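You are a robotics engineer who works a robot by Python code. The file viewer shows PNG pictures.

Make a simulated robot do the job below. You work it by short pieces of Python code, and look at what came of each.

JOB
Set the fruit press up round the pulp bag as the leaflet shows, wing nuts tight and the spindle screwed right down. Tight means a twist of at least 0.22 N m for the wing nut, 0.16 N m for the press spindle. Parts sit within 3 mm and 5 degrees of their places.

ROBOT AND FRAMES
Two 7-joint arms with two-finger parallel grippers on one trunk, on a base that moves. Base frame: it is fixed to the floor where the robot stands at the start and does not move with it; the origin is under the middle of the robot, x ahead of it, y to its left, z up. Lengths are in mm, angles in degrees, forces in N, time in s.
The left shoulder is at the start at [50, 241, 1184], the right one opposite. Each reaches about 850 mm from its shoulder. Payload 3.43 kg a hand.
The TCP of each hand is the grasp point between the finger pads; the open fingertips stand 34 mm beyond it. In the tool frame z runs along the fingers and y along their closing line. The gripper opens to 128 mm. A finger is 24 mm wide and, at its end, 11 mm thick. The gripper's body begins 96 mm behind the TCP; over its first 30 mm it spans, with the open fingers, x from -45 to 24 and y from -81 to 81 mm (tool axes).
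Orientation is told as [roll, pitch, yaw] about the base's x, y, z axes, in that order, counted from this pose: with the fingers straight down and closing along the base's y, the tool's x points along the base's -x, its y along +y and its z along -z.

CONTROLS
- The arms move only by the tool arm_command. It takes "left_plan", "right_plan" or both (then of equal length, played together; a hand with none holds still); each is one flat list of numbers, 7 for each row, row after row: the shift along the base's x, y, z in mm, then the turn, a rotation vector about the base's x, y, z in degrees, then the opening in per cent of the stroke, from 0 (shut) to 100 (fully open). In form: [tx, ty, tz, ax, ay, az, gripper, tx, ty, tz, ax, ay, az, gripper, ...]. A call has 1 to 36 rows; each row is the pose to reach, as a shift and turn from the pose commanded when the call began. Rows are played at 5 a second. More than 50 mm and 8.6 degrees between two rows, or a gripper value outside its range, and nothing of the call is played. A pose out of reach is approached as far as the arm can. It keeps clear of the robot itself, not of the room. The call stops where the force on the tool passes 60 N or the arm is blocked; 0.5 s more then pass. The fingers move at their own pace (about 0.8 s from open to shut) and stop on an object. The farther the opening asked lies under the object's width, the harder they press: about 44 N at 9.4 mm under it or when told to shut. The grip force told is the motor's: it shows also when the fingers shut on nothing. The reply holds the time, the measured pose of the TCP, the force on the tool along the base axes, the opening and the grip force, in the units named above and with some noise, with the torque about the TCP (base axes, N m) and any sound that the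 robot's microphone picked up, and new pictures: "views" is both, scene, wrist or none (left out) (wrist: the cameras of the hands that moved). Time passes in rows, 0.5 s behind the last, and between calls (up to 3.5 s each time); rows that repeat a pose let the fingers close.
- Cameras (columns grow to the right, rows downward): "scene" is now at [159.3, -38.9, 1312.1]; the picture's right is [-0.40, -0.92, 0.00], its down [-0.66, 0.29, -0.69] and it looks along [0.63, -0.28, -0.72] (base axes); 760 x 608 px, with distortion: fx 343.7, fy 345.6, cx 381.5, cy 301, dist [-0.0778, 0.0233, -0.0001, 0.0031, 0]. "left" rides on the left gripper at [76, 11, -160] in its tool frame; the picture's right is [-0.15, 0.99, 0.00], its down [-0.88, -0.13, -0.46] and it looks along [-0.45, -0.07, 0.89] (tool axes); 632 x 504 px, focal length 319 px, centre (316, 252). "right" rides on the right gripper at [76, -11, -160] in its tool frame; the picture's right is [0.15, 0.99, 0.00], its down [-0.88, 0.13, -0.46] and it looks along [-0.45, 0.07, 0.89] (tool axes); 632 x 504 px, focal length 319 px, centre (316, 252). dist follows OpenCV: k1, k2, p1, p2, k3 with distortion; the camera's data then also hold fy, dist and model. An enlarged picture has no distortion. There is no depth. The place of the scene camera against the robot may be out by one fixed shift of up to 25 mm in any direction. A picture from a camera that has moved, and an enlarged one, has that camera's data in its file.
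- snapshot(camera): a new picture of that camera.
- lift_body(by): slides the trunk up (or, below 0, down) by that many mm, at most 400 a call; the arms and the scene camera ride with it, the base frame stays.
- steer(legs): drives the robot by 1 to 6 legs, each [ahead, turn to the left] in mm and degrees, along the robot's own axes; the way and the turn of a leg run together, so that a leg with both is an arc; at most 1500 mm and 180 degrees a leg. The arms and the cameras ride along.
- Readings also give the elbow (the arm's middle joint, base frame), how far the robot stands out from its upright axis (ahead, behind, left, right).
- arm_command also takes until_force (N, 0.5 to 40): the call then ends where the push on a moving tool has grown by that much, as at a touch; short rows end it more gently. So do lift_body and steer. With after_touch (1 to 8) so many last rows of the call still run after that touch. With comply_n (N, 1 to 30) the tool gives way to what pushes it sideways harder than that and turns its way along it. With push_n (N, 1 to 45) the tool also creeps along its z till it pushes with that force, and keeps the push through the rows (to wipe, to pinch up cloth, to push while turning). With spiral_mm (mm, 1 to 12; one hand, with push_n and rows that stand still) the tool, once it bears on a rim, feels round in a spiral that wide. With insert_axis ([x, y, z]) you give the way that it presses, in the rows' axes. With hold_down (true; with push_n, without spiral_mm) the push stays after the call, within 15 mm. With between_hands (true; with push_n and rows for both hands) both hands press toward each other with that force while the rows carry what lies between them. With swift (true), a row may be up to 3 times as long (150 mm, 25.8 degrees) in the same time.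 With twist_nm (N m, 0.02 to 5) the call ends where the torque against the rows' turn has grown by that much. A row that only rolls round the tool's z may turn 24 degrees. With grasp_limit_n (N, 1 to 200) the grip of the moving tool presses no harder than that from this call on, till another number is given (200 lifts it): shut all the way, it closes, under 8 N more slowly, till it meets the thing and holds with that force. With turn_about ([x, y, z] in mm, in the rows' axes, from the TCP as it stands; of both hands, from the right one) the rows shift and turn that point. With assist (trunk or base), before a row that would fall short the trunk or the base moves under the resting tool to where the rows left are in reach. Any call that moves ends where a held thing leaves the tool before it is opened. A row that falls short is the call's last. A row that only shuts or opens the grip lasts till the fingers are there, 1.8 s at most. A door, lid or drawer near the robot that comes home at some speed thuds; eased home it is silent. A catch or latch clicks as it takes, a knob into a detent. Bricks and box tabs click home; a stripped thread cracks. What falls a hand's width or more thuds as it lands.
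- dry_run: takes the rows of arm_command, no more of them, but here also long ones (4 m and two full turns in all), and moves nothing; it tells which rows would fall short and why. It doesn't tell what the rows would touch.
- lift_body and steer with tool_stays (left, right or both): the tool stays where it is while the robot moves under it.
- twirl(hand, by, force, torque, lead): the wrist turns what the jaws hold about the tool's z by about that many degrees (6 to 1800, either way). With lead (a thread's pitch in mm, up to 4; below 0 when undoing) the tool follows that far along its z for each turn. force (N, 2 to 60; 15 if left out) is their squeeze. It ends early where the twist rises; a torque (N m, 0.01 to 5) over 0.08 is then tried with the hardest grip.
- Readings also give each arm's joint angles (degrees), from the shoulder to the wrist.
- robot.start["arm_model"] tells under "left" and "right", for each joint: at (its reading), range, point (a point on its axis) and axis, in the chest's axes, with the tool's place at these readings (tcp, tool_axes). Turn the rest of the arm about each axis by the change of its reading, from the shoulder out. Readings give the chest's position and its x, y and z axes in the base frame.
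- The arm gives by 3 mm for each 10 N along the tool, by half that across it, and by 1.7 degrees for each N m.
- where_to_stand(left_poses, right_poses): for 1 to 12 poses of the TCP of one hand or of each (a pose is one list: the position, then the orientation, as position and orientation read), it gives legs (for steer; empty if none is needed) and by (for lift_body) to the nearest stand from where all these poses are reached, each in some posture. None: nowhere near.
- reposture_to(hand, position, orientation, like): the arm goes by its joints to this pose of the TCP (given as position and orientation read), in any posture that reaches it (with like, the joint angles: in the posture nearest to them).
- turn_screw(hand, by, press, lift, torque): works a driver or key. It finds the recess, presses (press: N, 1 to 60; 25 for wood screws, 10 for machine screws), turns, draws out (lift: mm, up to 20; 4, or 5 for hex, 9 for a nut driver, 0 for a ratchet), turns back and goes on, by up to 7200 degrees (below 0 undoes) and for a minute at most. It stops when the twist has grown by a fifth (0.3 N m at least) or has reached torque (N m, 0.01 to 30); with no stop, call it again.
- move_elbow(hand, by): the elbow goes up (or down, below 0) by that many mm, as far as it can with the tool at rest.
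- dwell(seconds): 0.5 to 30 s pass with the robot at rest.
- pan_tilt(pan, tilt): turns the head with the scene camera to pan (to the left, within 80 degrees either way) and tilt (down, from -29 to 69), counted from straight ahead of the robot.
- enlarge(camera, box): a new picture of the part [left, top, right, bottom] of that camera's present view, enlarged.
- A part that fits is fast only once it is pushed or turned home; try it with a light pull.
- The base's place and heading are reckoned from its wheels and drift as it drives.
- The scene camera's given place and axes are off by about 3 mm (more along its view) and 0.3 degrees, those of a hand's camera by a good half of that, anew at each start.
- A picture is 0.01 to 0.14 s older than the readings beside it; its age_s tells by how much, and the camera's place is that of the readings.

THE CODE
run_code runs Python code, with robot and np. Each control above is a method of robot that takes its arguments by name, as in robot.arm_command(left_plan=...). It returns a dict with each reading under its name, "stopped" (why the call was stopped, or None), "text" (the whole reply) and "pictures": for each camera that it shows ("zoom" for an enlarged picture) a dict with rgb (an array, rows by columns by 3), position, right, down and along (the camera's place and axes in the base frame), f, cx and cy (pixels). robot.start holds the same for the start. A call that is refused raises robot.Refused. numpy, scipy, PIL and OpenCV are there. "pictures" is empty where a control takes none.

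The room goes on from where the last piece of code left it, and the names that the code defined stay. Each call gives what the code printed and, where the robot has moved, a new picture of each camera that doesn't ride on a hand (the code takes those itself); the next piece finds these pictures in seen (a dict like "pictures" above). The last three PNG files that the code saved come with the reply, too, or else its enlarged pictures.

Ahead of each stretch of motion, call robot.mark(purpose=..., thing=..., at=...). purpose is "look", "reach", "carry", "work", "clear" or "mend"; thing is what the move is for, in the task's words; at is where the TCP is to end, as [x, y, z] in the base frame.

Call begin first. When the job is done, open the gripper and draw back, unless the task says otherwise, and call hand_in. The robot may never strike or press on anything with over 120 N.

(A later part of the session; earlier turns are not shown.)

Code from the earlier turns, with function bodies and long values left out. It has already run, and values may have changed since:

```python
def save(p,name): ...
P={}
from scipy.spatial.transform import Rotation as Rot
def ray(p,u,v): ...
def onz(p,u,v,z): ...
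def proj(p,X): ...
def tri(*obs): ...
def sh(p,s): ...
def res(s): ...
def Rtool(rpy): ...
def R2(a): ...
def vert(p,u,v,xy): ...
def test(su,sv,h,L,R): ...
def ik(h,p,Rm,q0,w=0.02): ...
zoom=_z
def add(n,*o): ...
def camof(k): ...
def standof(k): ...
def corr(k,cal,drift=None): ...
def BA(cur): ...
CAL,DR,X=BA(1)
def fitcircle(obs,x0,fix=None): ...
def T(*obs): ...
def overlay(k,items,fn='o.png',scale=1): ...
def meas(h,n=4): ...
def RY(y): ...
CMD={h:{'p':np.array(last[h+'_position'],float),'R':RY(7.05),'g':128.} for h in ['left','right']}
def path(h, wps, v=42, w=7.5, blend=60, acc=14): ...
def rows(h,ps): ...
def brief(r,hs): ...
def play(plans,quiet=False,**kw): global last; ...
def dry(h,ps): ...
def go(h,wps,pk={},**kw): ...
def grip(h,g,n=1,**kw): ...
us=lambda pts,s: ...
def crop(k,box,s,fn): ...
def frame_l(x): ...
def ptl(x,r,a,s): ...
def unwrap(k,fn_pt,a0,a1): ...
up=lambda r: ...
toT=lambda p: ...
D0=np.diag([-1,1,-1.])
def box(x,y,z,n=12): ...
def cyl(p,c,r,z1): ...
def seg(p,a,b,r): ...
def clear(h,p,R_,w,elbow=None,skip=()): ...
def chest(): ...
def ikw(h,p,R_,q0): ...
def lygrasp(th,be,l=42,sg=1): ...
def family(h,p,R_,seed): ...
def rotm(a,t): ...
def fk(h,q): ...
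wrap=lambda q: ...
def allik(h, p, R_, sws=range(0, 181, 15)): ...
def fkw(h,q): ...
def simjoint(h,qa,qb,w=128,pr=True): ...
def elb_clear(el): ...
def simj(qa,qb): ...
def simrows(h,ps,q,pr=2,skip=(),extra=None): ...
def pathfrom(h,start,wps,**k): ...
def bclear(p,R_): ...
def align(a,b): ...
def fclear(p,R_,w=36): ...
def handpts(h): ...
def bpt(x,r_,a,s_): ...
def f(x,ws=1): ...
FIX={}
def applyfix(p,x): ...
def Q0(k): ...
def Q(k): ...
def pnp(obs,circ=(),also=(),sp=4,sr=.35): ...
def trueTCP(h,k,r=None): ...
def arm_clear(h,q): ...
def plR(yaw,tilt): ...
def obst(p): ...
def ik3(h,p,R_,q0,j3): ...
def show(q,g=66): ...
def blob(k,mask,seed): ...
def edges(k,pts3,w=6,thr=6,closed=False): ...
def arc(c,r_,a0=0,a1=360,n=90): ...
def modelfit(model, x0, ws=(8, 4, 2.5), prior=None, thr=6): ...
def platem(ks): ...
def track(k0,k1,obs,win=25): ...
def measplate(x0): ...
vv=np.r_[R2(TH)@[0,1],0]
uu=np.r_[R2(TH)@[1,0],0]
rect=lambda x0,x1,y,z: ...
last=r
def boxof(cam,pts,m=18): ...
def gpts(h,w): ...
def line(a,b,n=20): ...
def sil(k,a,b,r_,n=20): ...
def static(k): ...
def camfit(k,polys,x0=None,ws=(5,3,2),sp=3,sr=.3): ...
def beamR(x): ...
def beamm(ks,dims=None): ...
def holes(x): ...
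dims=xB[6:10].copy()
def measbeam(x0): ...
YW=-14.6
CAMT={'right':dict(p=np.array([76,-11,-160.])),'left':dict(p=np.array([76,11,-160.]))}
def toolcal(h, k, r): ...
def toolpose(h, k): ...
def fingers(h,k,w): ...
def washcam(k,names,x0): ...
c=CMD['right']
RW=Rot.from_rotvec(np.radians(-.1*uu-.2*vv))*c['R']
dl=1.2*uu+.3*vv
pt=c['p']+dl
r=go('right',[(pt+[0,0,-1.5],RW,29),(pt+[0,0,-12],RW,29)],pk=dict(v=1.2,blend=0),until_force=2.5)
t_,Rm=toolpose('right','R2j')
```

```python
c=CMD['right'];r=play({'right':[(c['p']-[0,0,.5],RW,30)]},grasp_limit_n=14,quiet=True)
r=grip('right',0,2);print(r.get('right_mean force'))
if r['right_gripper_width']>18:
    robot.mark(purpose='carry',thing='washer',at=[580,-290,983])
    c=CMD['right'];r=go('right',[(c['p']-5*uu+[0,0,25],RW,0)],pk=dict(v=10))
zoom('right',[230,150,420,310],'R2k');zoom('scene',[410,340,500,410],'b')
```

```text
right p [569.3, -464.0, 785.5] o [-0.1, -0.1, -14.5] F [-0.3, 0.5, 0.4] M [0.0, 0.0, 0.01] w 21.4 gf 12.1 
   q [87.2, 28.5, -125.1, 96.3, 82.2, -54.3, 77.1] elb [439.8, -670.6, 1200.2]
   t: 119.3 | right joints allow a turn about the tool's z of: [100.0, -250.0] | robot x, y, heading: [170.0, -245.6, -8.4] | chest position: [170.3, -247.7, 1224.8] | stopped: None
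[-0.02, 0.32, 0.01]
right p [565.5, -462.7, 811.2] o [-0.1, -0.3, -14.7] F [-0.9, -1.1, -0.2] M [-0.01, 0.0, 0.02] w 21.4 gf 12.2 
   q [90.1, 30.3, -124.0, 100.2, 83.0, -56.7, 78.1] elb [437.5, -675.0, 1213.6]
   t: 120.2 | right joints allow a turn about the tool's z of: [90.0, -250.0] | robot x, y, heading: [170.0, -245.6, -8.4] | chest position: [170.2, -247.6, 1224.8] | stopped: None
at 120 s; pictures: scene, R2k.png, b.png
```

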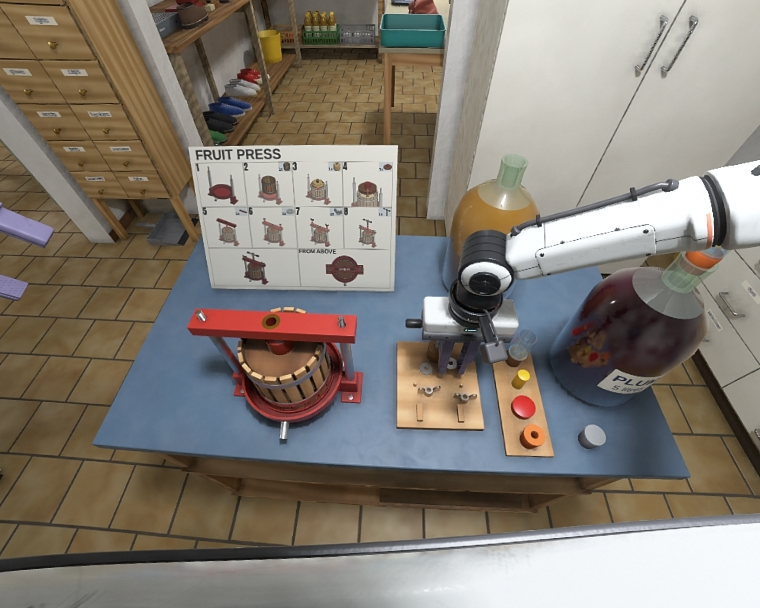

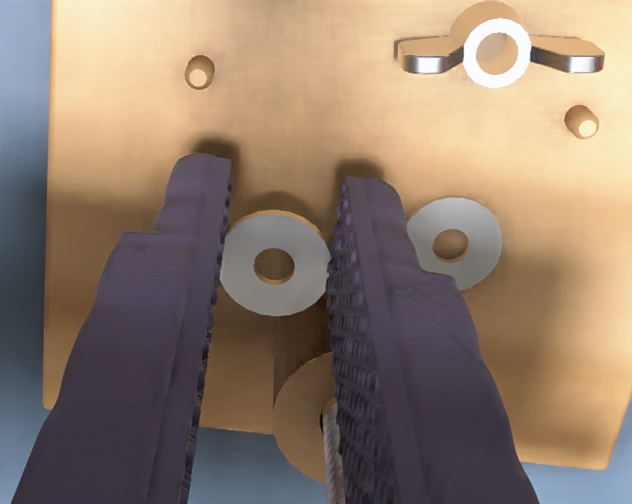

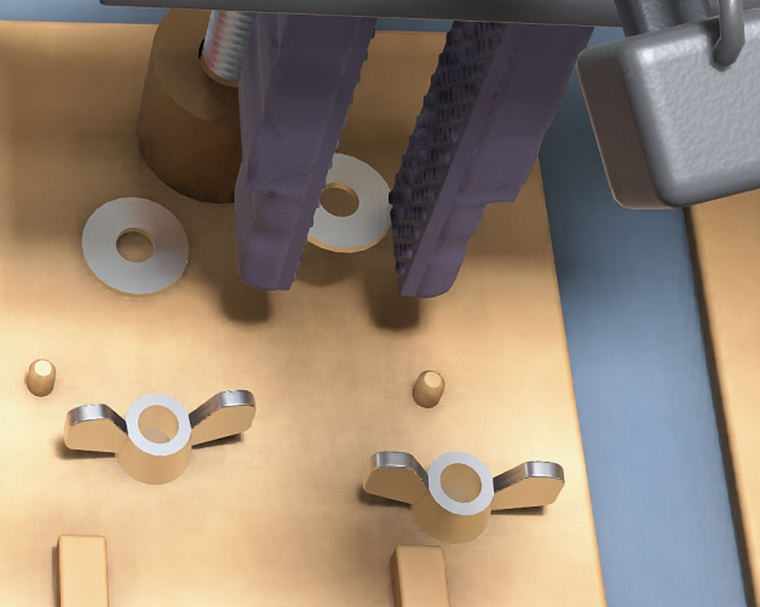

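```python
def inhand(h,k,x0,rad=(12,4.35)):
    t,Rm=toolpose(h,k)
    def m(x):
        Rt=Rot.from_rotvec(np.radians([x[3],x[4],0]));return [(k,t+(x[:3]+Rt.apply(arc([0,0,0],r_,n=n)))@Rm.T) for r_,n in zip(rad,(60,30))]
    x,a_,b_=modelfit(m,x0,ws=(12,6,3,2),prior=lambda x:np.array([(x[2]-x0[2])/.3,x[3]/1,x[4]/10]));return x,a_,b_,m
xw,a_,b_,m_=inhand('right','R2k',np.array([-8.5,0,32.2,0,0]));print(xw,a_,b_)
r=robot.dwell(seconds=1.0);last=r;brief(r,['right'])
zoom('right',[230,150,420,310],'R2l');xw,a_,b_,m_=inhand('right','R2l',np.array([-8.5,0,32.2,0,0]));print(xw,a_,b_)
overlay('R2l',[pp for _,pp in m_(xw)]+fingers('right','R2l',21.4),'a.png',1.7)
zoom('scene',[425,345,480,389],'b')
```

```text
[-8.17  0.13 32.16 -0.73 -2.01] 52 67
right p [566.1, -463.1, 811.1] o [-0.2, -0.1, -14.6] F [0.4, 0.4, -0.3] M [-0.01, 0.01, 0.02] w 21.4 gf 12.3 
   q [90.0, 30.2, -124.0, 100.1, 83.1, -56.7, 78.0] elb [437.1, -676.5, 1214.5]
   t: 121.2 | robot x, y, heading: [170.0, -245.6, -8.4] | chest position: [170.3, -247.7, 1224.8] | stopped: None
[-8.2   0.15 32.16 -0.7  -2.15] 57 68
at 121 s; pictures: scene, R2l.png, a.png, b.png
```

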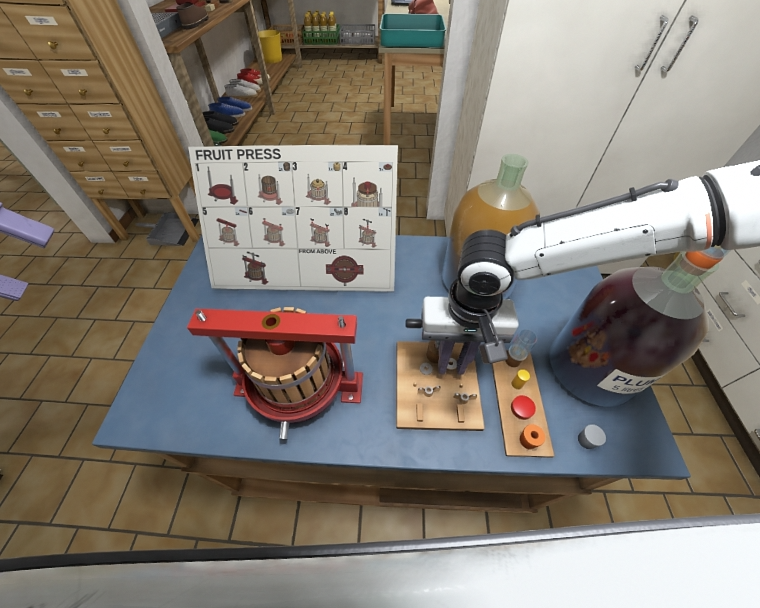

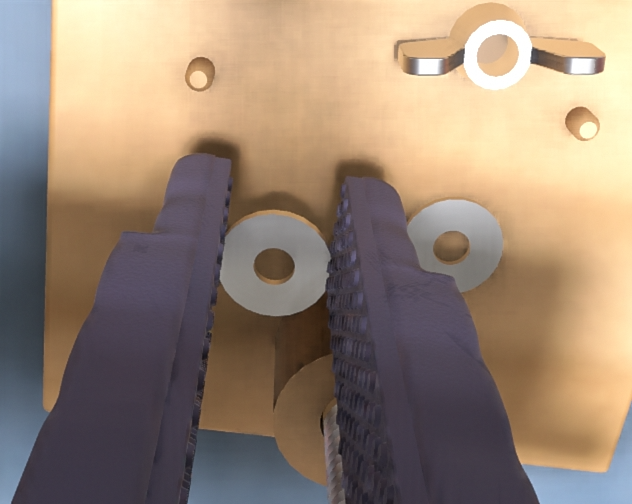

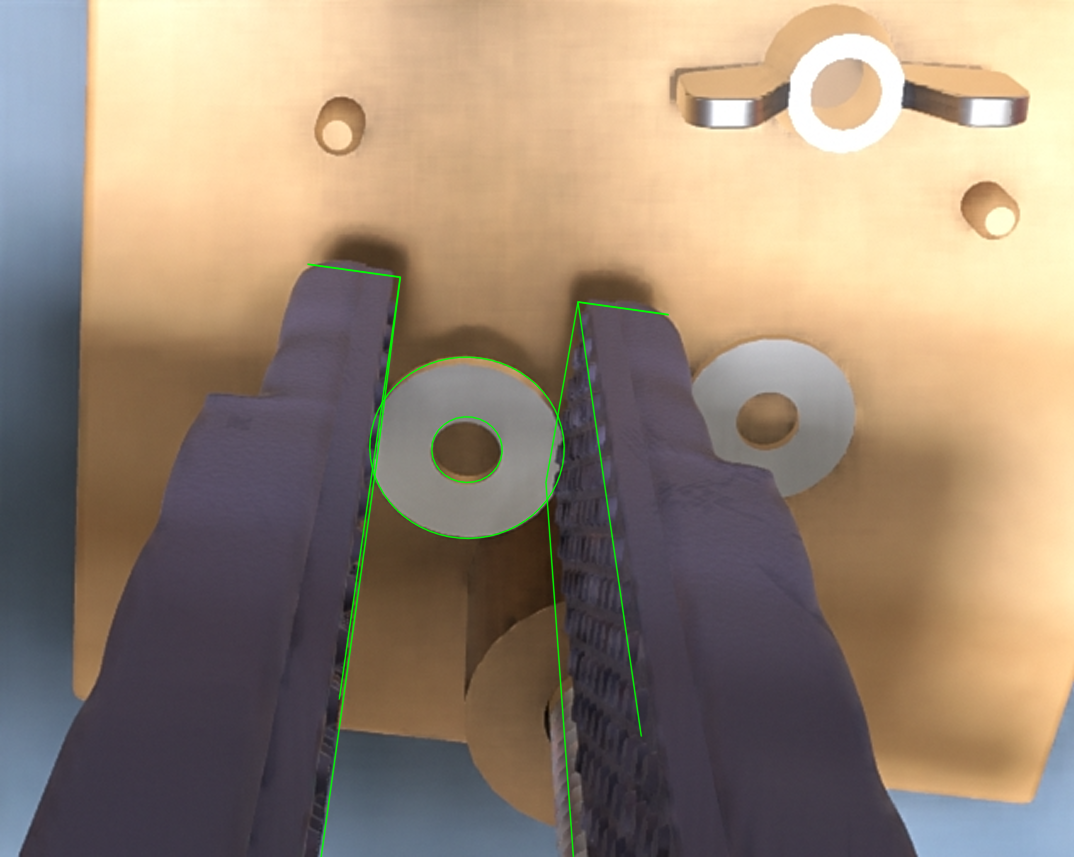

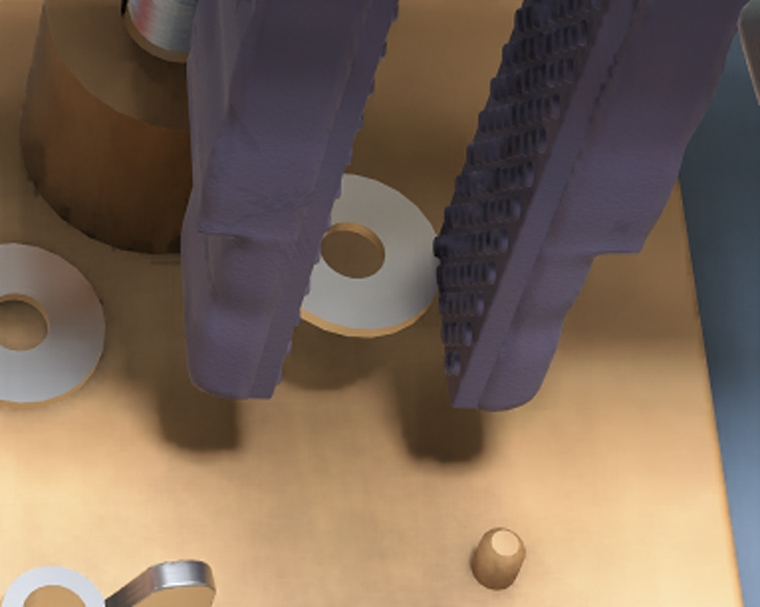

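```python
bS=[178,285,372,415];bLf=[120,85,320,190]
zoom('scene',bS,'S2m');zoom('left',bLf,'L2m')
FIX['S2m']=FIX['S2f'].copy();FIX['L2m']=FIX['L2f'].copy()
print(proj(Q('S2m'),[X['rodL'],X['rodR'],X['screwR']]),proj(Q('L2m'),[X['rodL'],X['rodR']]))
c=CMD['right'];cb_=np.array([2.3,5.0,.7]);tgtW=X['rodR']-8.4*uu+[0,0,34+7]+cb_
r=go('right',[(c['p']-10*uu+[0,0,110],RW,0),(tgtW+[-20,-70,25],RW,0),(tgtW+[0,0,22],RW,0),(tgtW,RW,0)],pk=dict(v=30,acc=7,blend=[40,35,15]))
zoom('right',[220,150,480,320],'R2m')
```

```text
[[ 88.4  154.65]
 [642.75 176.16]
 [677.6  475.05]] [[468.38 295.66]
 [160.31 180.77]]
right p [574.0, -283.2, 1003.6] o [0.0, -0.1, -14.7] F [-1.1, -0.2, 0.2] M [-0.03, 0.01, 0.0] w 21.4 gf 12.1 
   q [107.5, 7.0, -106.9, 94.4, 106.7, -74.5, 88.7] elb [478.7, -556.4, 1314.1]
   t: 124.8 | right joints allow a turn about the tool's z of: [110.0, -260.0] | robot x, y, heading: [170.0, -245.6, -8.4] | chest position: [170.3, -247.6, 1224.8] | stopped: None
at 125 s; pictures: scene, S2m.png, L2m.png, R2m.png
```

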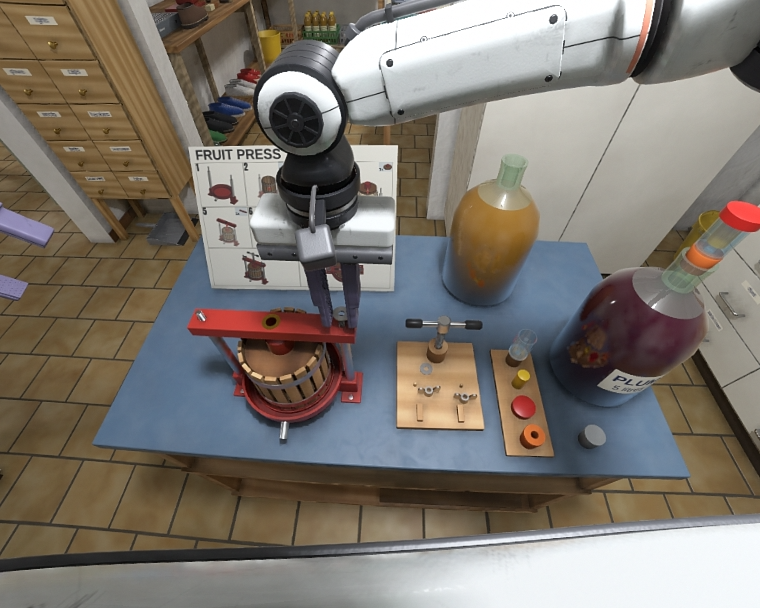

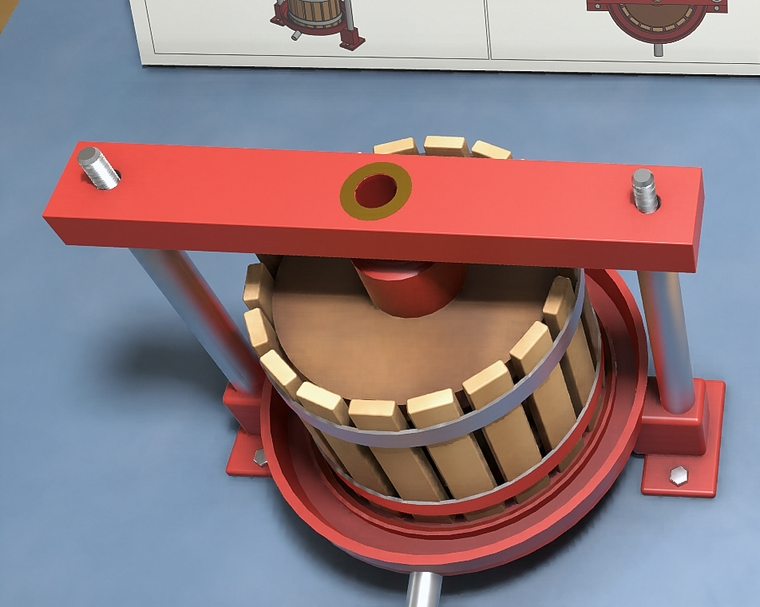

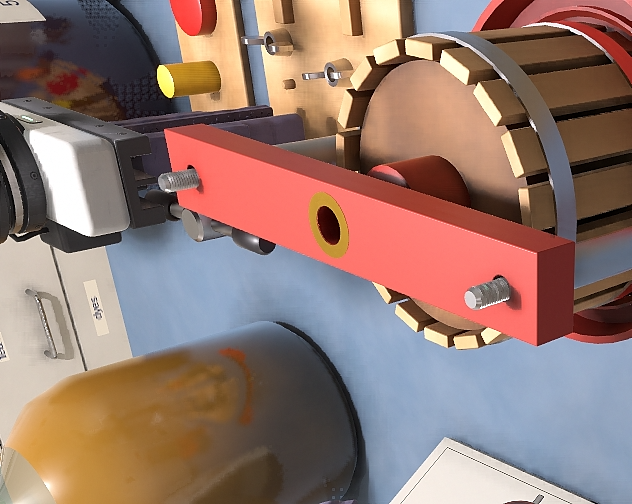

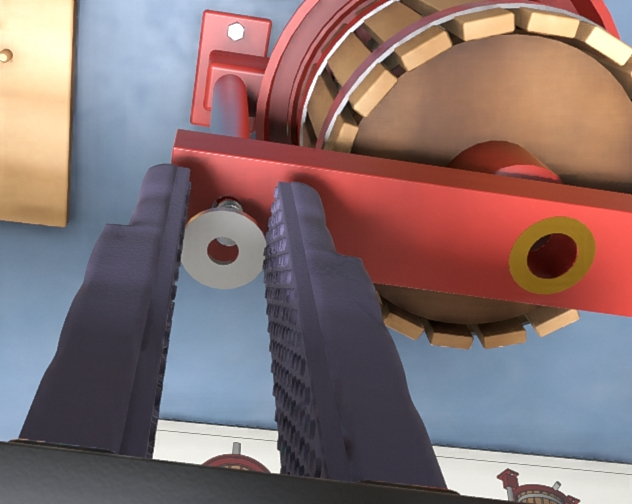

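```python
pnp([('S2m',n,u,v) for n,u,v in [('rodL',89,155),('rodR',643.5,176.5),('screwR',679,475)]],sp=6,sr=.3)
camfit('S2m',sum([sil('S2m',X['sh'+n]-[0,0,30],X['sh'+n]-[0,0,130],8,30) for n in 'LR'],[])+[arc(X['rod'+n],3.0,n=24) for n in 'LR'],ws=(3,2),sp=1,sr=.1)
pnp([('L2m',n,u,v) for n,u,v in [('rodL',470.5,298.5),('rodR',162,183.5),('nA',329,74),('nB',270,42.5)]],sp=6,sr=.4)
xBs,a_,b_=modelfit(beamm(['S2m','L2m'],dims),[606.8,-192.8,947.3,75,-.3,0],ws=(8,4,2.5));print(xBs,a_,b_);holes(xBs)
def zoomat(cam,p,half,key):
    k=cam[0].upper()+'2tmp';P[k]=robot.snapshot(camera=cam)['pictures'][cam];u,v=proj(Q0(k),p);return zoom(cam,[max(0,u-half*1.25),max(0,v-half),u+half*1.25,v+half],key)
zoomat('left',X['rodR'],42,'L2n');zoomat('right',X['rodR'],42,'R2n');zoomat('scene',X['rodR'],45,'S2n')
```

```text
pnp [ 5.25 -3.86  0.16 -0.07  0.01 -0.13] res [ 0.1 -0.1 -0.1 -0.1  0.   0.1]
cam S2m [ 5.29 -3.94 -0.79 -0.11  0.03 -0.15] 153 158
pnp [ 4.83 -1.03 -2.79 -0.1   0.08 -0.13] res [-0.3  0.2  0.5 -0.3  1.6 -0.2 -1.8  0.2]
[ 605.44 -193.5   946.99   74.9    -0.29   -0.32] 440 544
rodL du -0.12 dv -0.99 dz -35.99
rodR du -1.06 dv -1.00 dz -35.80
at 125 s; pictures: L2n.png, R2n.png, S2n.png
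```

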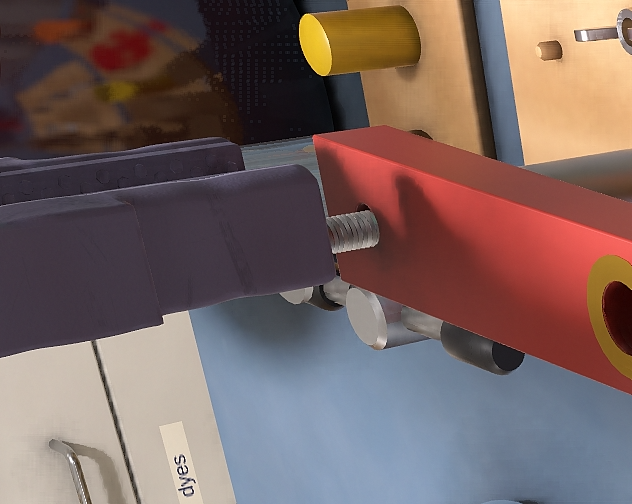

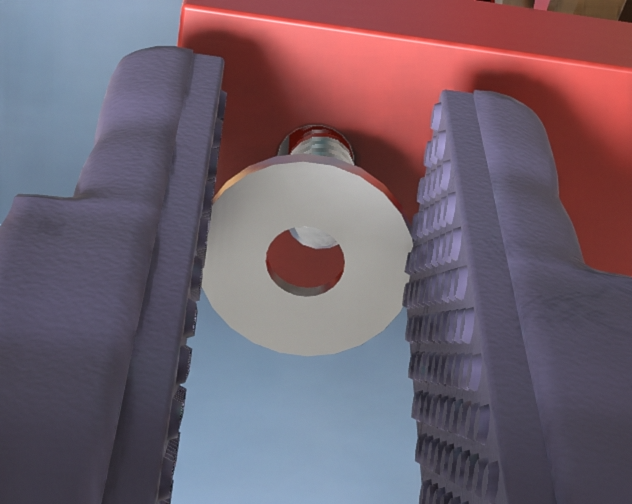

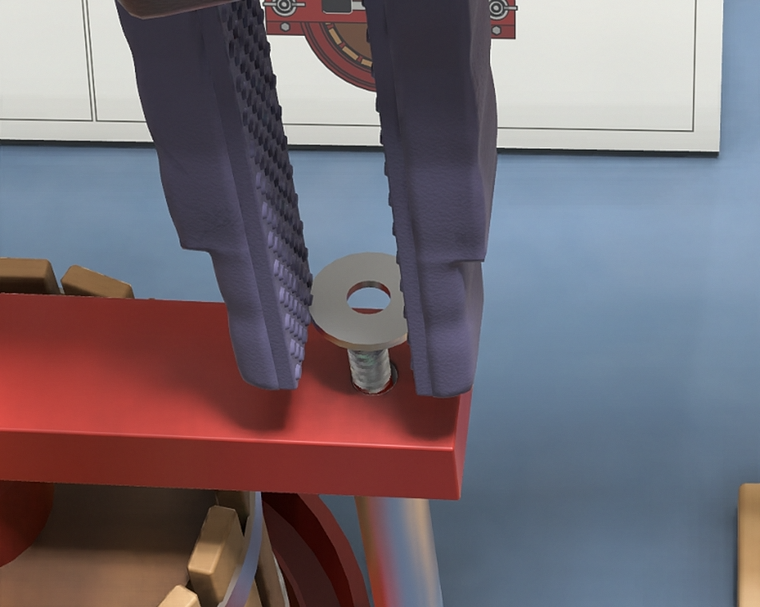

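```python
def beampolys(k):
    L_,W_,H_,rh=dims;Rt=beamR(xBs);cpos=Q0(k)['position']
    ps=[line([-L_,s_*W_,0],[L_,s_*W_,0],120) for s_ in (1,-1)]+[line([s_*L_,-W_+2,0],[s_*L_,W_-2,0],24) for s_ in (1,-1)]+[arc([0,0,0],13,n=50),arc([0,0,0],7.7,n=30)]
    loc=Rt.inv().apply(cpos-xBs[:3])
    if abs(loc[1])>40: ps+=[line([-L_,np.sign(loc[1])*W_,-H_],[L_,np.sign(loc[1])*W_,-H_],120)]
    return [xBs[:3]+Rt.apply(pp) for pp in ps]
X['bush']=xBs[:3].copy()
X['cFR']=xBs[:3]+beamR(xBs).apply([-dims[0],dims[1],0]);X['cBR']=xBs[:3]+beamR(xBs).apply([-dims[0],-dims[1],0])
X['cFL']=xBs[:3]+beamR(xBs).apply([dims[0],dims[1],0]);X['cBL']=xBs[:3]+beamR(xBs).apply([dims[0],-dims[1],0])
pnp([('R2m','screwR',236.5,32),('R2m','bush',552,255),('R2m','cFR',174,146),('R2n','rodR',317,220)],sp=4,sr=.3)
camfit('R2m',beampolys('R2m'),ws=(4,2),sp=2,sr=.1);FIX['R2n']=FIX['R2m']
camfit('S2n',beampolys('S2n'),FIX['S2m'],ws=(8,4,2.5),sp=1,sr=.05);camfit('L2n',beampolys('L2n'),FIX['L2m'],ws=(12,6,3),sp=1.5,sr=.1)
t_,Rm=toolpose('right','R2n');print('tool',t_,Rot.from_matrix(Rm@D0).as_euler('xyz',degrees=True))
wc=onz(Q('R2n'),305.5,261,t_[2]-32.3);rel=lambda p,n:np.array([(p-X[n])@uu,(p-X[n])@vv,(p-X[n])[2]])
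print(rel(wc,'rodR'),rel(T(('R2n',305.5,261),('S2n',369,297.5))[0],'rodR'),rel(onz(Q('S2n'),369,297.5,wc[2]),'rodR'))
for k,fn in zip(['R2n','S2n','L2n'],'abc'): overlay(k,beampolys(k)+fingers('right','R2n',21.4)+[[*wc,12],[*X['rodR'],3],[*(X['rodR']-[0,0,1]),4]],fn+'.png',1.3)
```

```text
pnp [ 4.29 -1.37  0.39  0.1   0.15  0.03] res [ 0.5 -0.3 -0.5  0.  -1.7 -0.1  1.5  0.3]
cam R2m [ 4.2  -1.21 -0.18  0.1   0.1   0.03] 274 281
cam S2n [ 5.54 -4.12 -0.99 -0.11  0.03 -0.15] 133 136
cam L2n [ 3.99  0.15 -2.3  -0.12  0.06 -0.09] 190 232
tool [ 573.93 -289.39 1001.1 ] [  0.16  -0.04 -15.04]
[ 2.11 -1.24  6.52] [ 1.84 -1.56  7.32] [ 2.59 -1.6   6.52]
at 125 s; pictures: a.png, b.png, c.png
```

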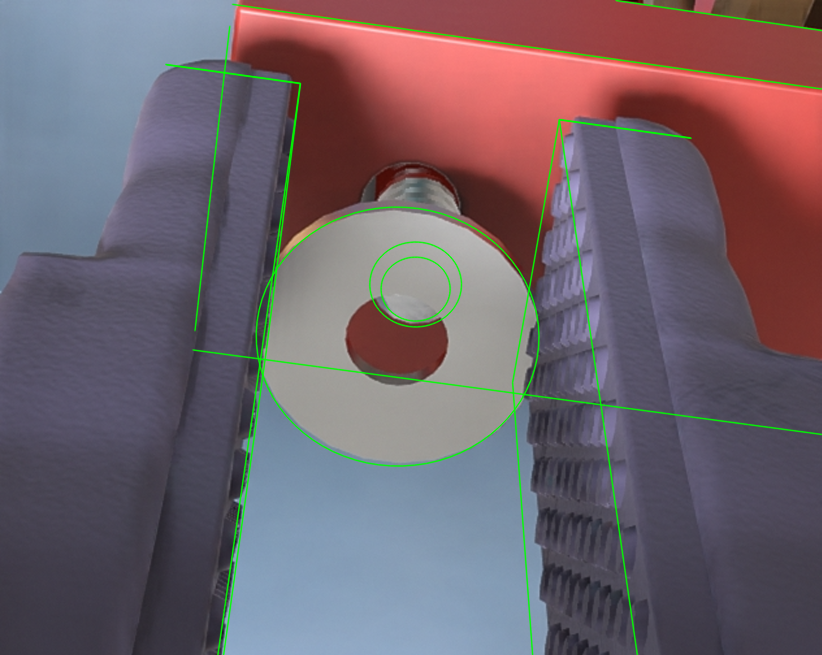

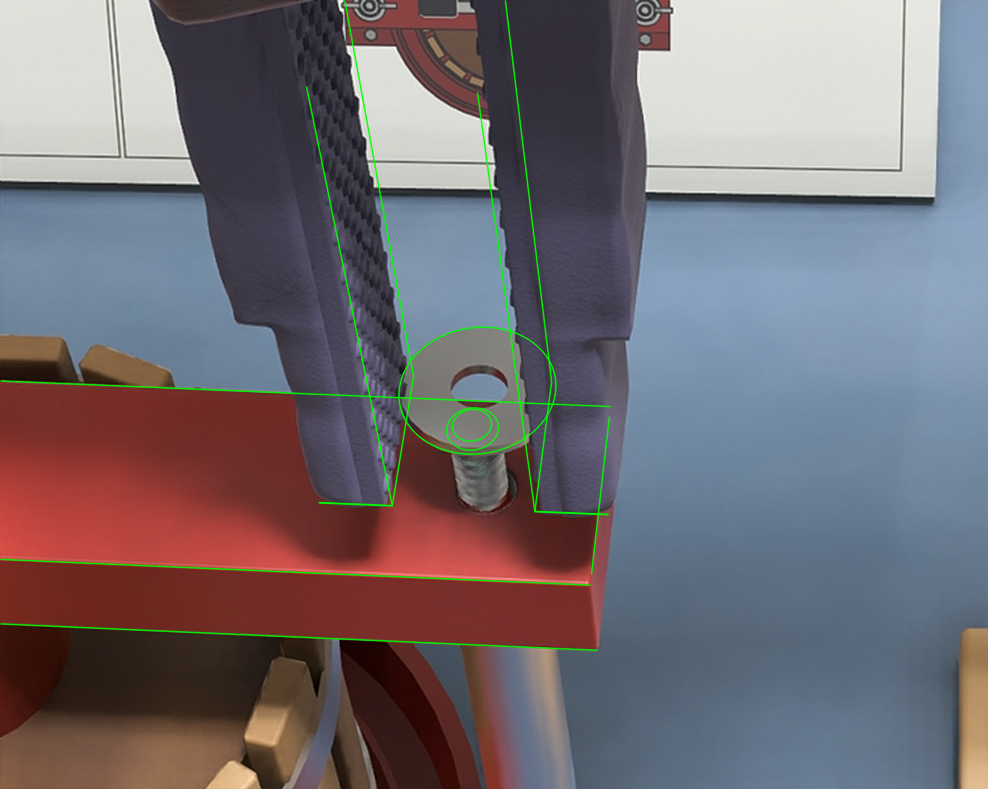

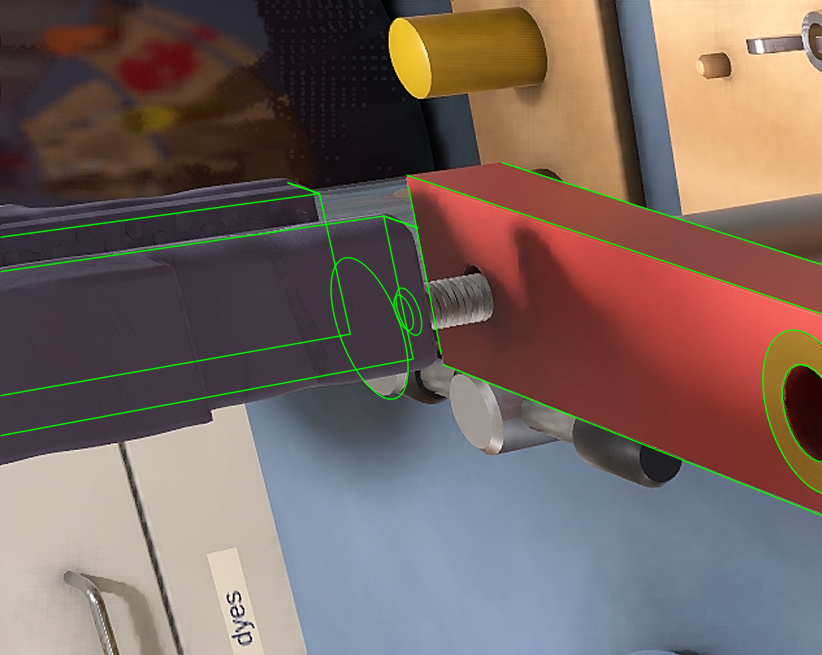

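```python
wt=Rm.T@(wc-t_);print(wt)
def measheld(h,pt,n,kref,box=[220,150,480,320],circles=()):
    K=h[0].upper();zoom(h,box,K+'2o');k=K+'2o'
    camfit(k,beampolys(k),FIX[kref],ws=(12,6,3,2),sp=4,sr=.06);t,Rm=toolpose(h,k);p=t+Rm@pt;print('rel',rel(p,n),'rpy',Rot.from_matrix(Rm@D0).as_euler('xyz',degrees=True))
    zoomat(h,X[n],42,K+'2p');FIX[K+'2p']=FIX[k];overlay(K+'2p',[[*p,r_] for r_ in circles]+[[*X[n],3]],'a.png',1.3);return rel(p,n)
c=CMD['right'];r=go('right',[(c['p']-2.0*uu+1.4*vv+[0,0,-3.5],RW,0)],pk=dict(v=2.2))
e=measheld('right',wt,'rodR','R2m',circles=(12,4.35))
```

```text
[-8.71  0.22 32.31]
right p [572.5, -281.4, 1000.5] o [0.0, -0.2, -14.6] F [-0.5, -0.2, 0.1] M [0.03, -0.02, 0.04] w 21.4 gf 12.4 
   q [107.3, 6.8, -107.0, 94.7, 106.3, -74.2, 89.1] elb [475.7, -556.4, 1309.0]
   t: 125.5 | right joints allow a turn about the tool's z of: [110.0, -260.0] | robot x, y, heading: [170.0, -245.6, -8.4] | chest position: [170.3, -247.7, 1224.8] | stopped: None
cam R2o [ 5.45 -1.41 -1.38  0.1   0.09  0.03] 256 264
rel [0.47 0.09 3.73] rpy [  0.16  -0.04 -14.99]
at 126 s; pictures: scene, R2o.png, R2p.png, a.png
```

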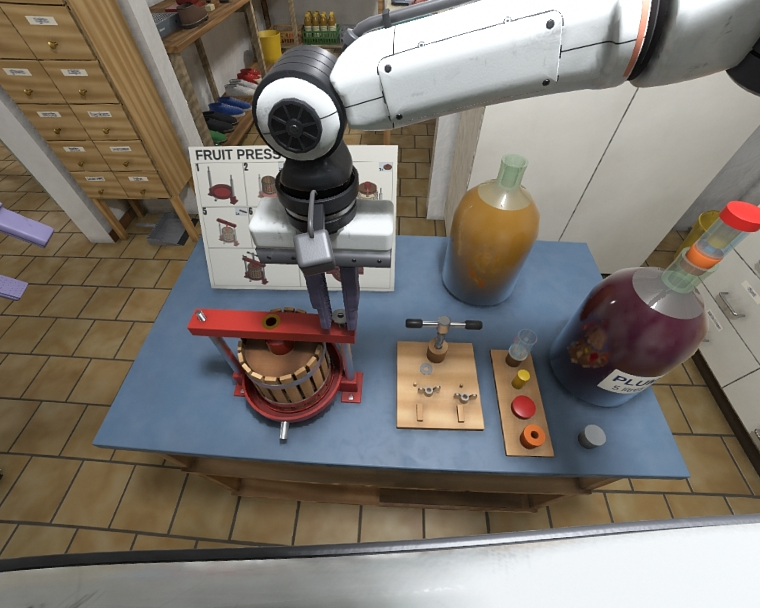

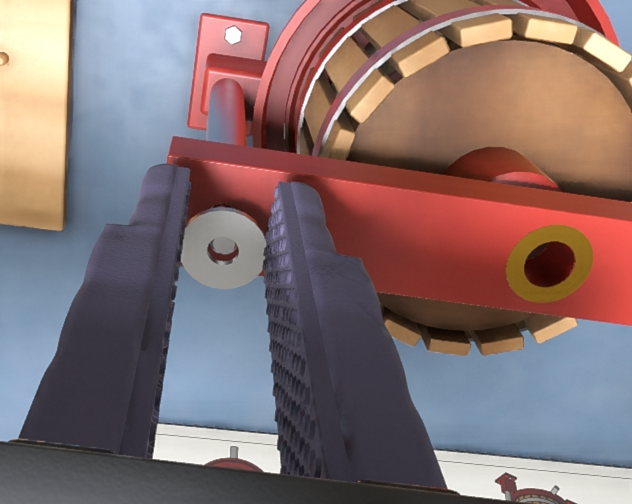

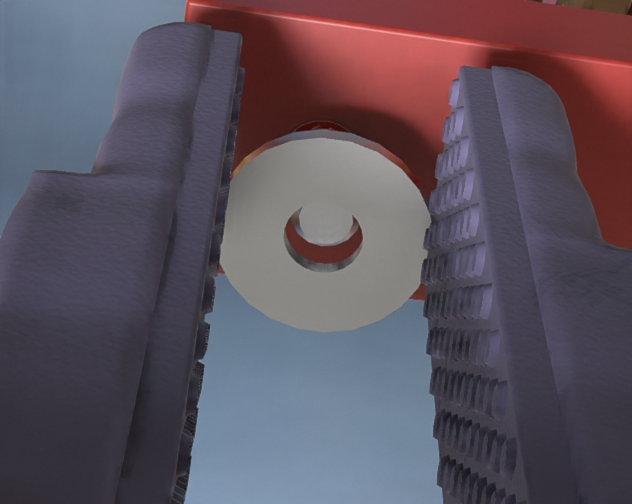

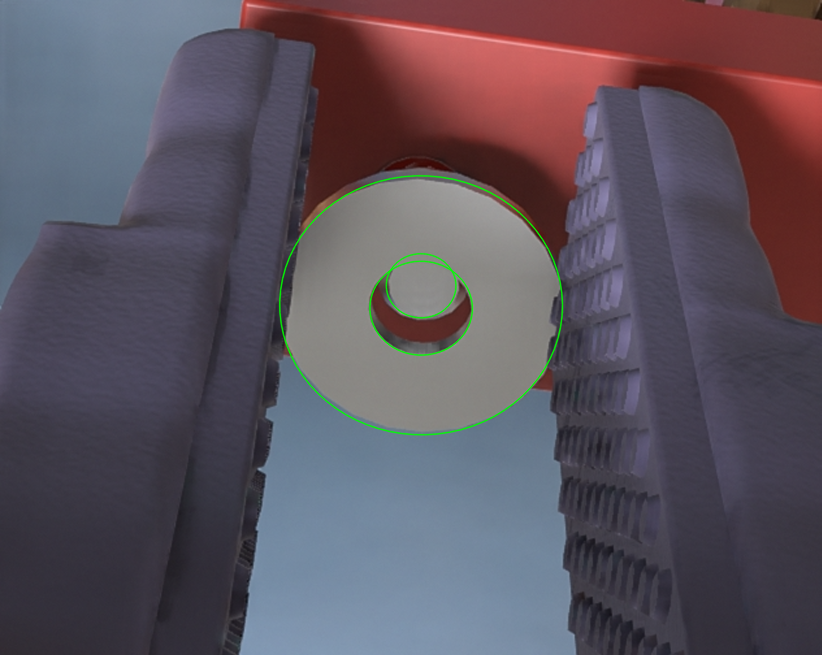

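```python
c=CMD['right'];pt=c['p']-.4*uu-.1*vv
r=go('right',[(pt+[0,0,-1],RW,0),(pt+[0,0,-15],RW,0)],pk=dict(v=1.3,blend=0),until_force=3)
e=measheld('right',wt,'rodR','R2m',circles=(12,4.35))
```

```text
right p [573.7, -282.2, 987.0] o [0.1, -0.1, -14.6] F [0.9, 0.8, 0.4] M [0.02, 0.0, 0.0] w 21.4 gf 12.2 
   q [105.9, 6.6, -107.9, 94.6, 105.0, -73.2, 89.3] elb [476.8, -556.0, 1303.4]
   t: 128.3 | right joints allow a turn about the tool's z of: [100.0, -260.0] | robot x, y, heading: [170.0, -245.5, -8.4] | chest position: [170.3, -247.6, 1224.8] | stopped: None
cam R2o [ 4.39 -1.92 -2.24  0.09  0.09  0.04] 248 255
rel [ 1.09 -0.09 -9.75] rpy [  0.29  -0.09 -14.98]
at 128 s; pictures: scene, R2o.png, R2p.png, a.png
```

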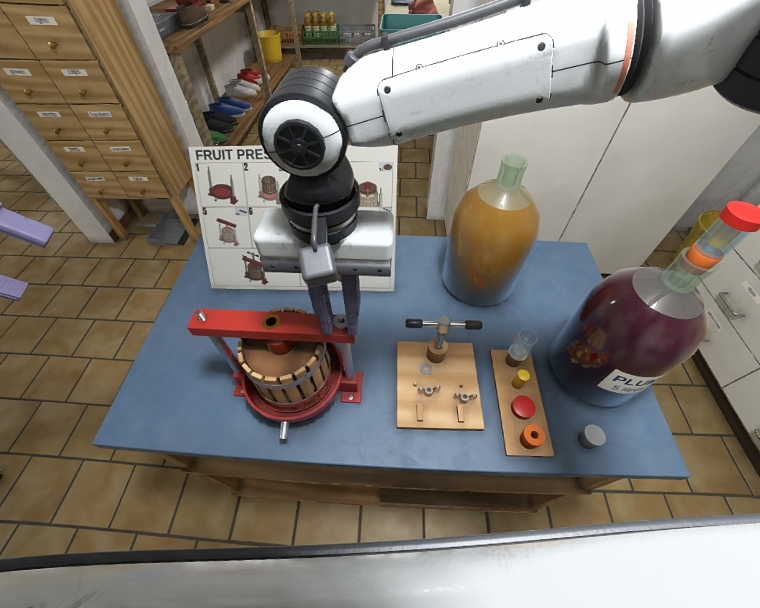

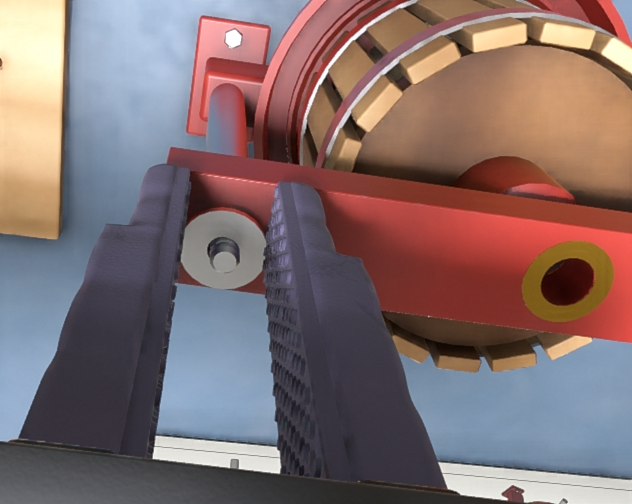

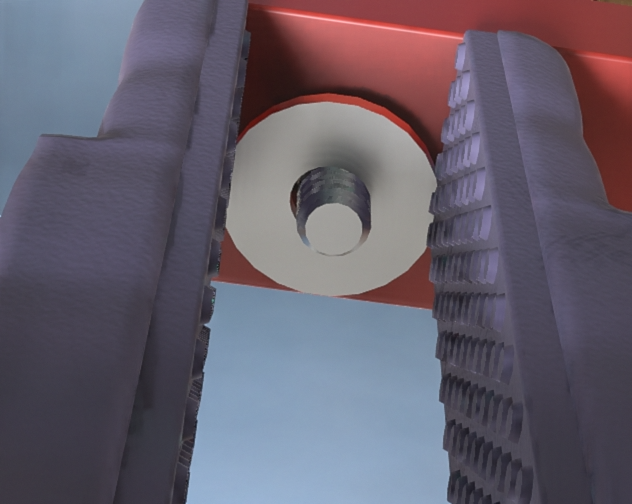

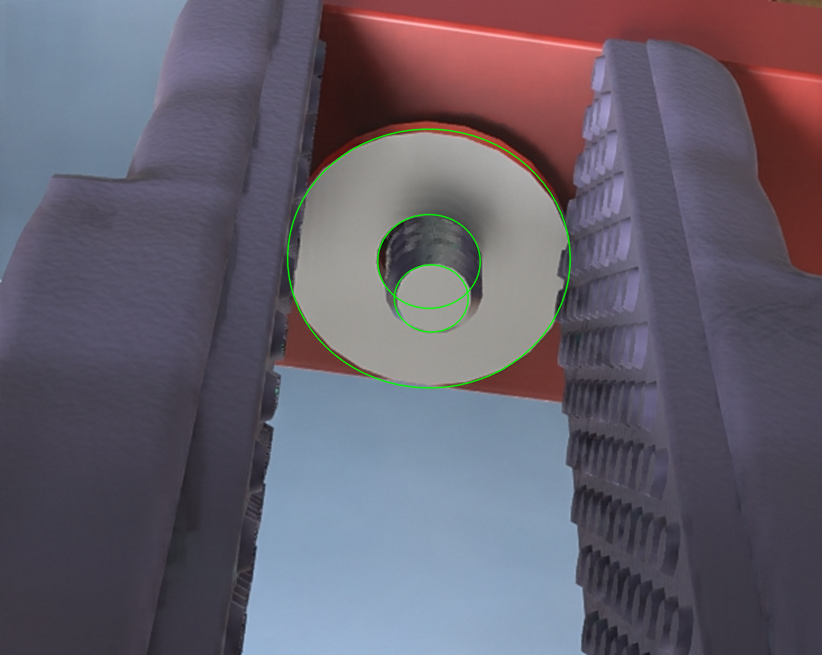

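```python
c=CMD['right'];r=go('right',[(c['p']-.3*uu+[0,0,-2.8],RW,0)],pk=dict(v=1.6),quiet=True)
robot.mark(purpose='clear',thing='washer',at=[620,-650,1090])
r=grip('right',33,1);c=CMD['right']
r=go('right',[(c['p']+[0,0,55],RW,36),([620,-650,1090],-15,56)],pk=dict(blend=25,acc=10));show(np.array(r['right_joint angles']),56)
zoomat('scene',X['rodR'],30,'b');zoomat('left',X['rodR'],42,'c')
robot.mark(purpose='reach',thing='washer',at=[581,-431,785])
hv=X['wA']-14*uu+[0,0,58]+[0,3,0]
wps=[([600,-150,1075],[-5,0,-10],50),(hv-15*uu+[0,15,245],YW,30),(hv-8*uu+[0,0,90],YW,29),(hv,YW,29)]
ps=path('left',wps,blend=[80,70,30],v=38);q=np.array(r['left_joint angles'])
for i,(p,R_,g) in enumerate(ps):
    q,e,el=ikw('left',p,R_,q)
    if i%3==0 or i==len(ps)-1: print(p.round(),q.round(),el.round(),clear('left',p,R_,g,el,skip=['table']))
print(dry('left',ps))
```

```text
right p [573.7, -281.7, 983.7] o [0.1, -0.2, -14.6] F [0.1, -0.5, 0.4] M [0.01, -0.01, -0.01] w 32.6 gf 0.0 
   q [105.5, 6.4, -108.1, 94.7, 104.5, -72.8, 89.7] elb [478.1, -553.9, 1307.5]
   t: 129.8 | right joints allow a turn about the tool's z of: [100.0, -260.0] | robot x, y, heading: [170.0, -245.6, -8.4] | chest position: [170.3, -247.7, 1224.8] | stopped: None
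right p [619.6, -652.0, 1091.4] o [0.1, -0.3, -14.9] F [-0.1, -0.2, -0.8] M [-0.03, 0.02, 0.0] w 56.4 gf 0.1 
   q [116.2, 51.8, -109.7, 86.0, 105.7, -92.2, 38.0] elb [335.4, -752.3, 1310.5]
   t: 133.2 | right joints allow a turn about the tool's z of: [140.0, -210.0] | robot x, y, heading: [170.0, -245.5, -8.4] | chest position: [170.6, -248.6, 1224.0] | stopped: None
    [ 619. -651. 1092.] [ 116.   52. -110.   86.  106.  -92.   38.] [ 335. -752. 1309.] (166, 191, 201) [(72, 'fing', 'D2'), (90, 'body', 'D2')]
[ 649.   72. 1092.] [ 102.   83.  -94.   90.  -51.   87. -164.] [ 355.  277. 1234.] [(166, 'fing', 'rodL'), (297, 'body', 'rodL'), (303, 'fing', 'tray')]
[ 628.  -21. 1085.] [ 105.   75.  -94.  107.  -64.   83. -143.] [ 397.  258. 1249.] [(108, 'fing', 'rodL'), (233, 'fing', 'rodR'), (235, 'body', 'rodL')]
[ 605. -128. 1077.] [ 109.   51.  -96.  113.  -72.   86. -119.] [ 487.  180. 1289.] [(74, 'fing', 'rodL'), (141, 'fing', 'rodR'), (203, 'body', 'rodL')]
[ 585. -236. 1069.] [ 108.   29.  -97.  106.  -73.   85. -107.] [ 540.   75. 1310.] [(74, 'fing', 'rodR'), (129, 'fing', 'rodL'), (205, 'body', 'rodR')]
[ 565. -344. 1060.] [ 107.    8.  -97.   92.  -73.   84. -102.] [ 553.  -39. 1314.] [(66, 'fing', 'rodR'), (168, 'fing', 'spindle'), (193, 'body', 'rodR')]
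[ 557. -413.  988.] [ 100.   -6. -102.   79.  -77.   80. -103.] [ 546. -117. 1274.] [(88, 'fing', 'rodR'), (91, 'fing', 'spindle'), (133, 'body', 'rodR')]
[ 563. -423.  879.] [  89.  -11. -110.   71.  -84.   71. -105.] [ 542. -139. 1211.] [(27, 'fing', 'spindle'), (63, 'body', 'rodR'), (93, 'fing', 'rodR')]
[ 569. -424.  811.] [  81.  -14. -115.   62.  -88.   66. -108.] [ 531. -152. 1168.] [(20, 'fing', 'spindle'), (37, 'body', 'spindle'), (62, 'body', 'rodR')]
every row is in reach
at 133 s; pictures: scene, b.png, c.png
```

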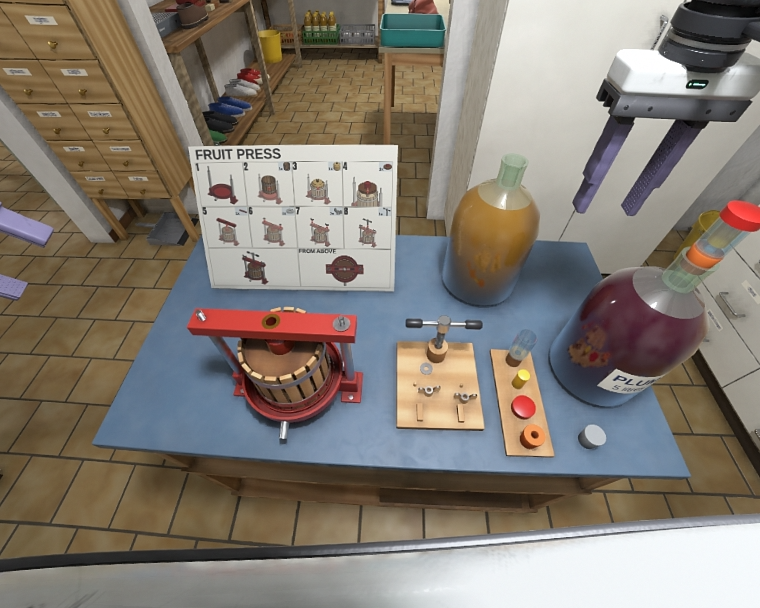

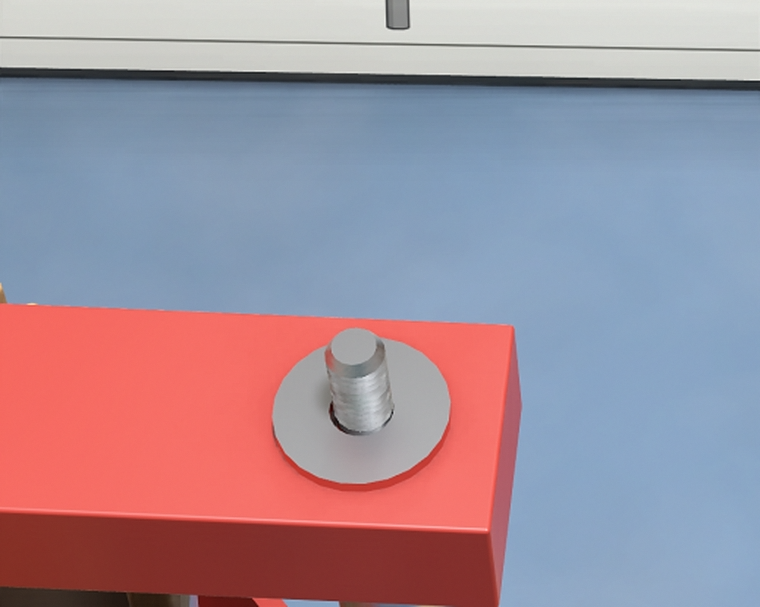

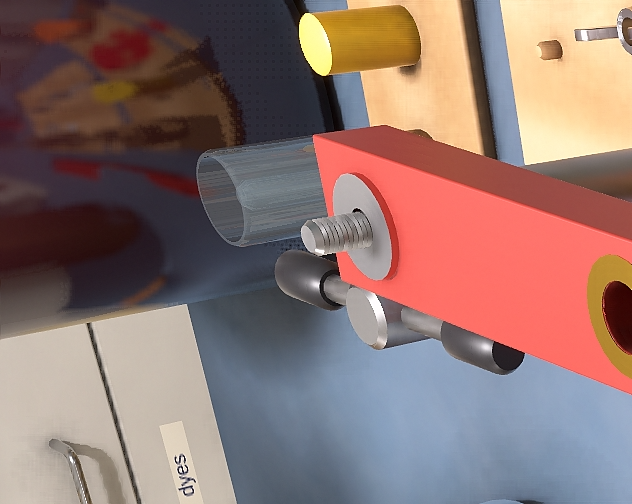

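```python
r=play({'left':ps});zoom('left',[170,70,450,330],'L2h')
print(proj(Q0('L2h'),[X[n] for n in ['nA','nB','wA']]))
overlay('L2h',fingers('left','L2h',r['left_gripper_width']+1.5)+[[*X['wA'],12]],'a.png',2)
```

```text
left p [568.6, -422.6, 808.3] o [-0.1, 0.1, -14.5] F [0.3, -0.1, 0.6] M [0.0, 0.01, 0.01] w 28.7 gf 0.0 
   q [80.1, -13.4, -114.4, 62.3, -88.3, 65.9, -108.5] elb [529.4, -150.5, 1164.2]
   t: 138.0 | left joints allow a turn about the tool's z of: [60.0, -280.0] | robot x, y, heading: [170.0, -245.5, -8.4] | chest position: [170.7, -248.6, 1224.3] | stopped: None
[[306.3  197.55]
 [111.45 195.03]
 [333.52 314.25]]
at 138 s; pictures: scene, L2h.png, a.png
```

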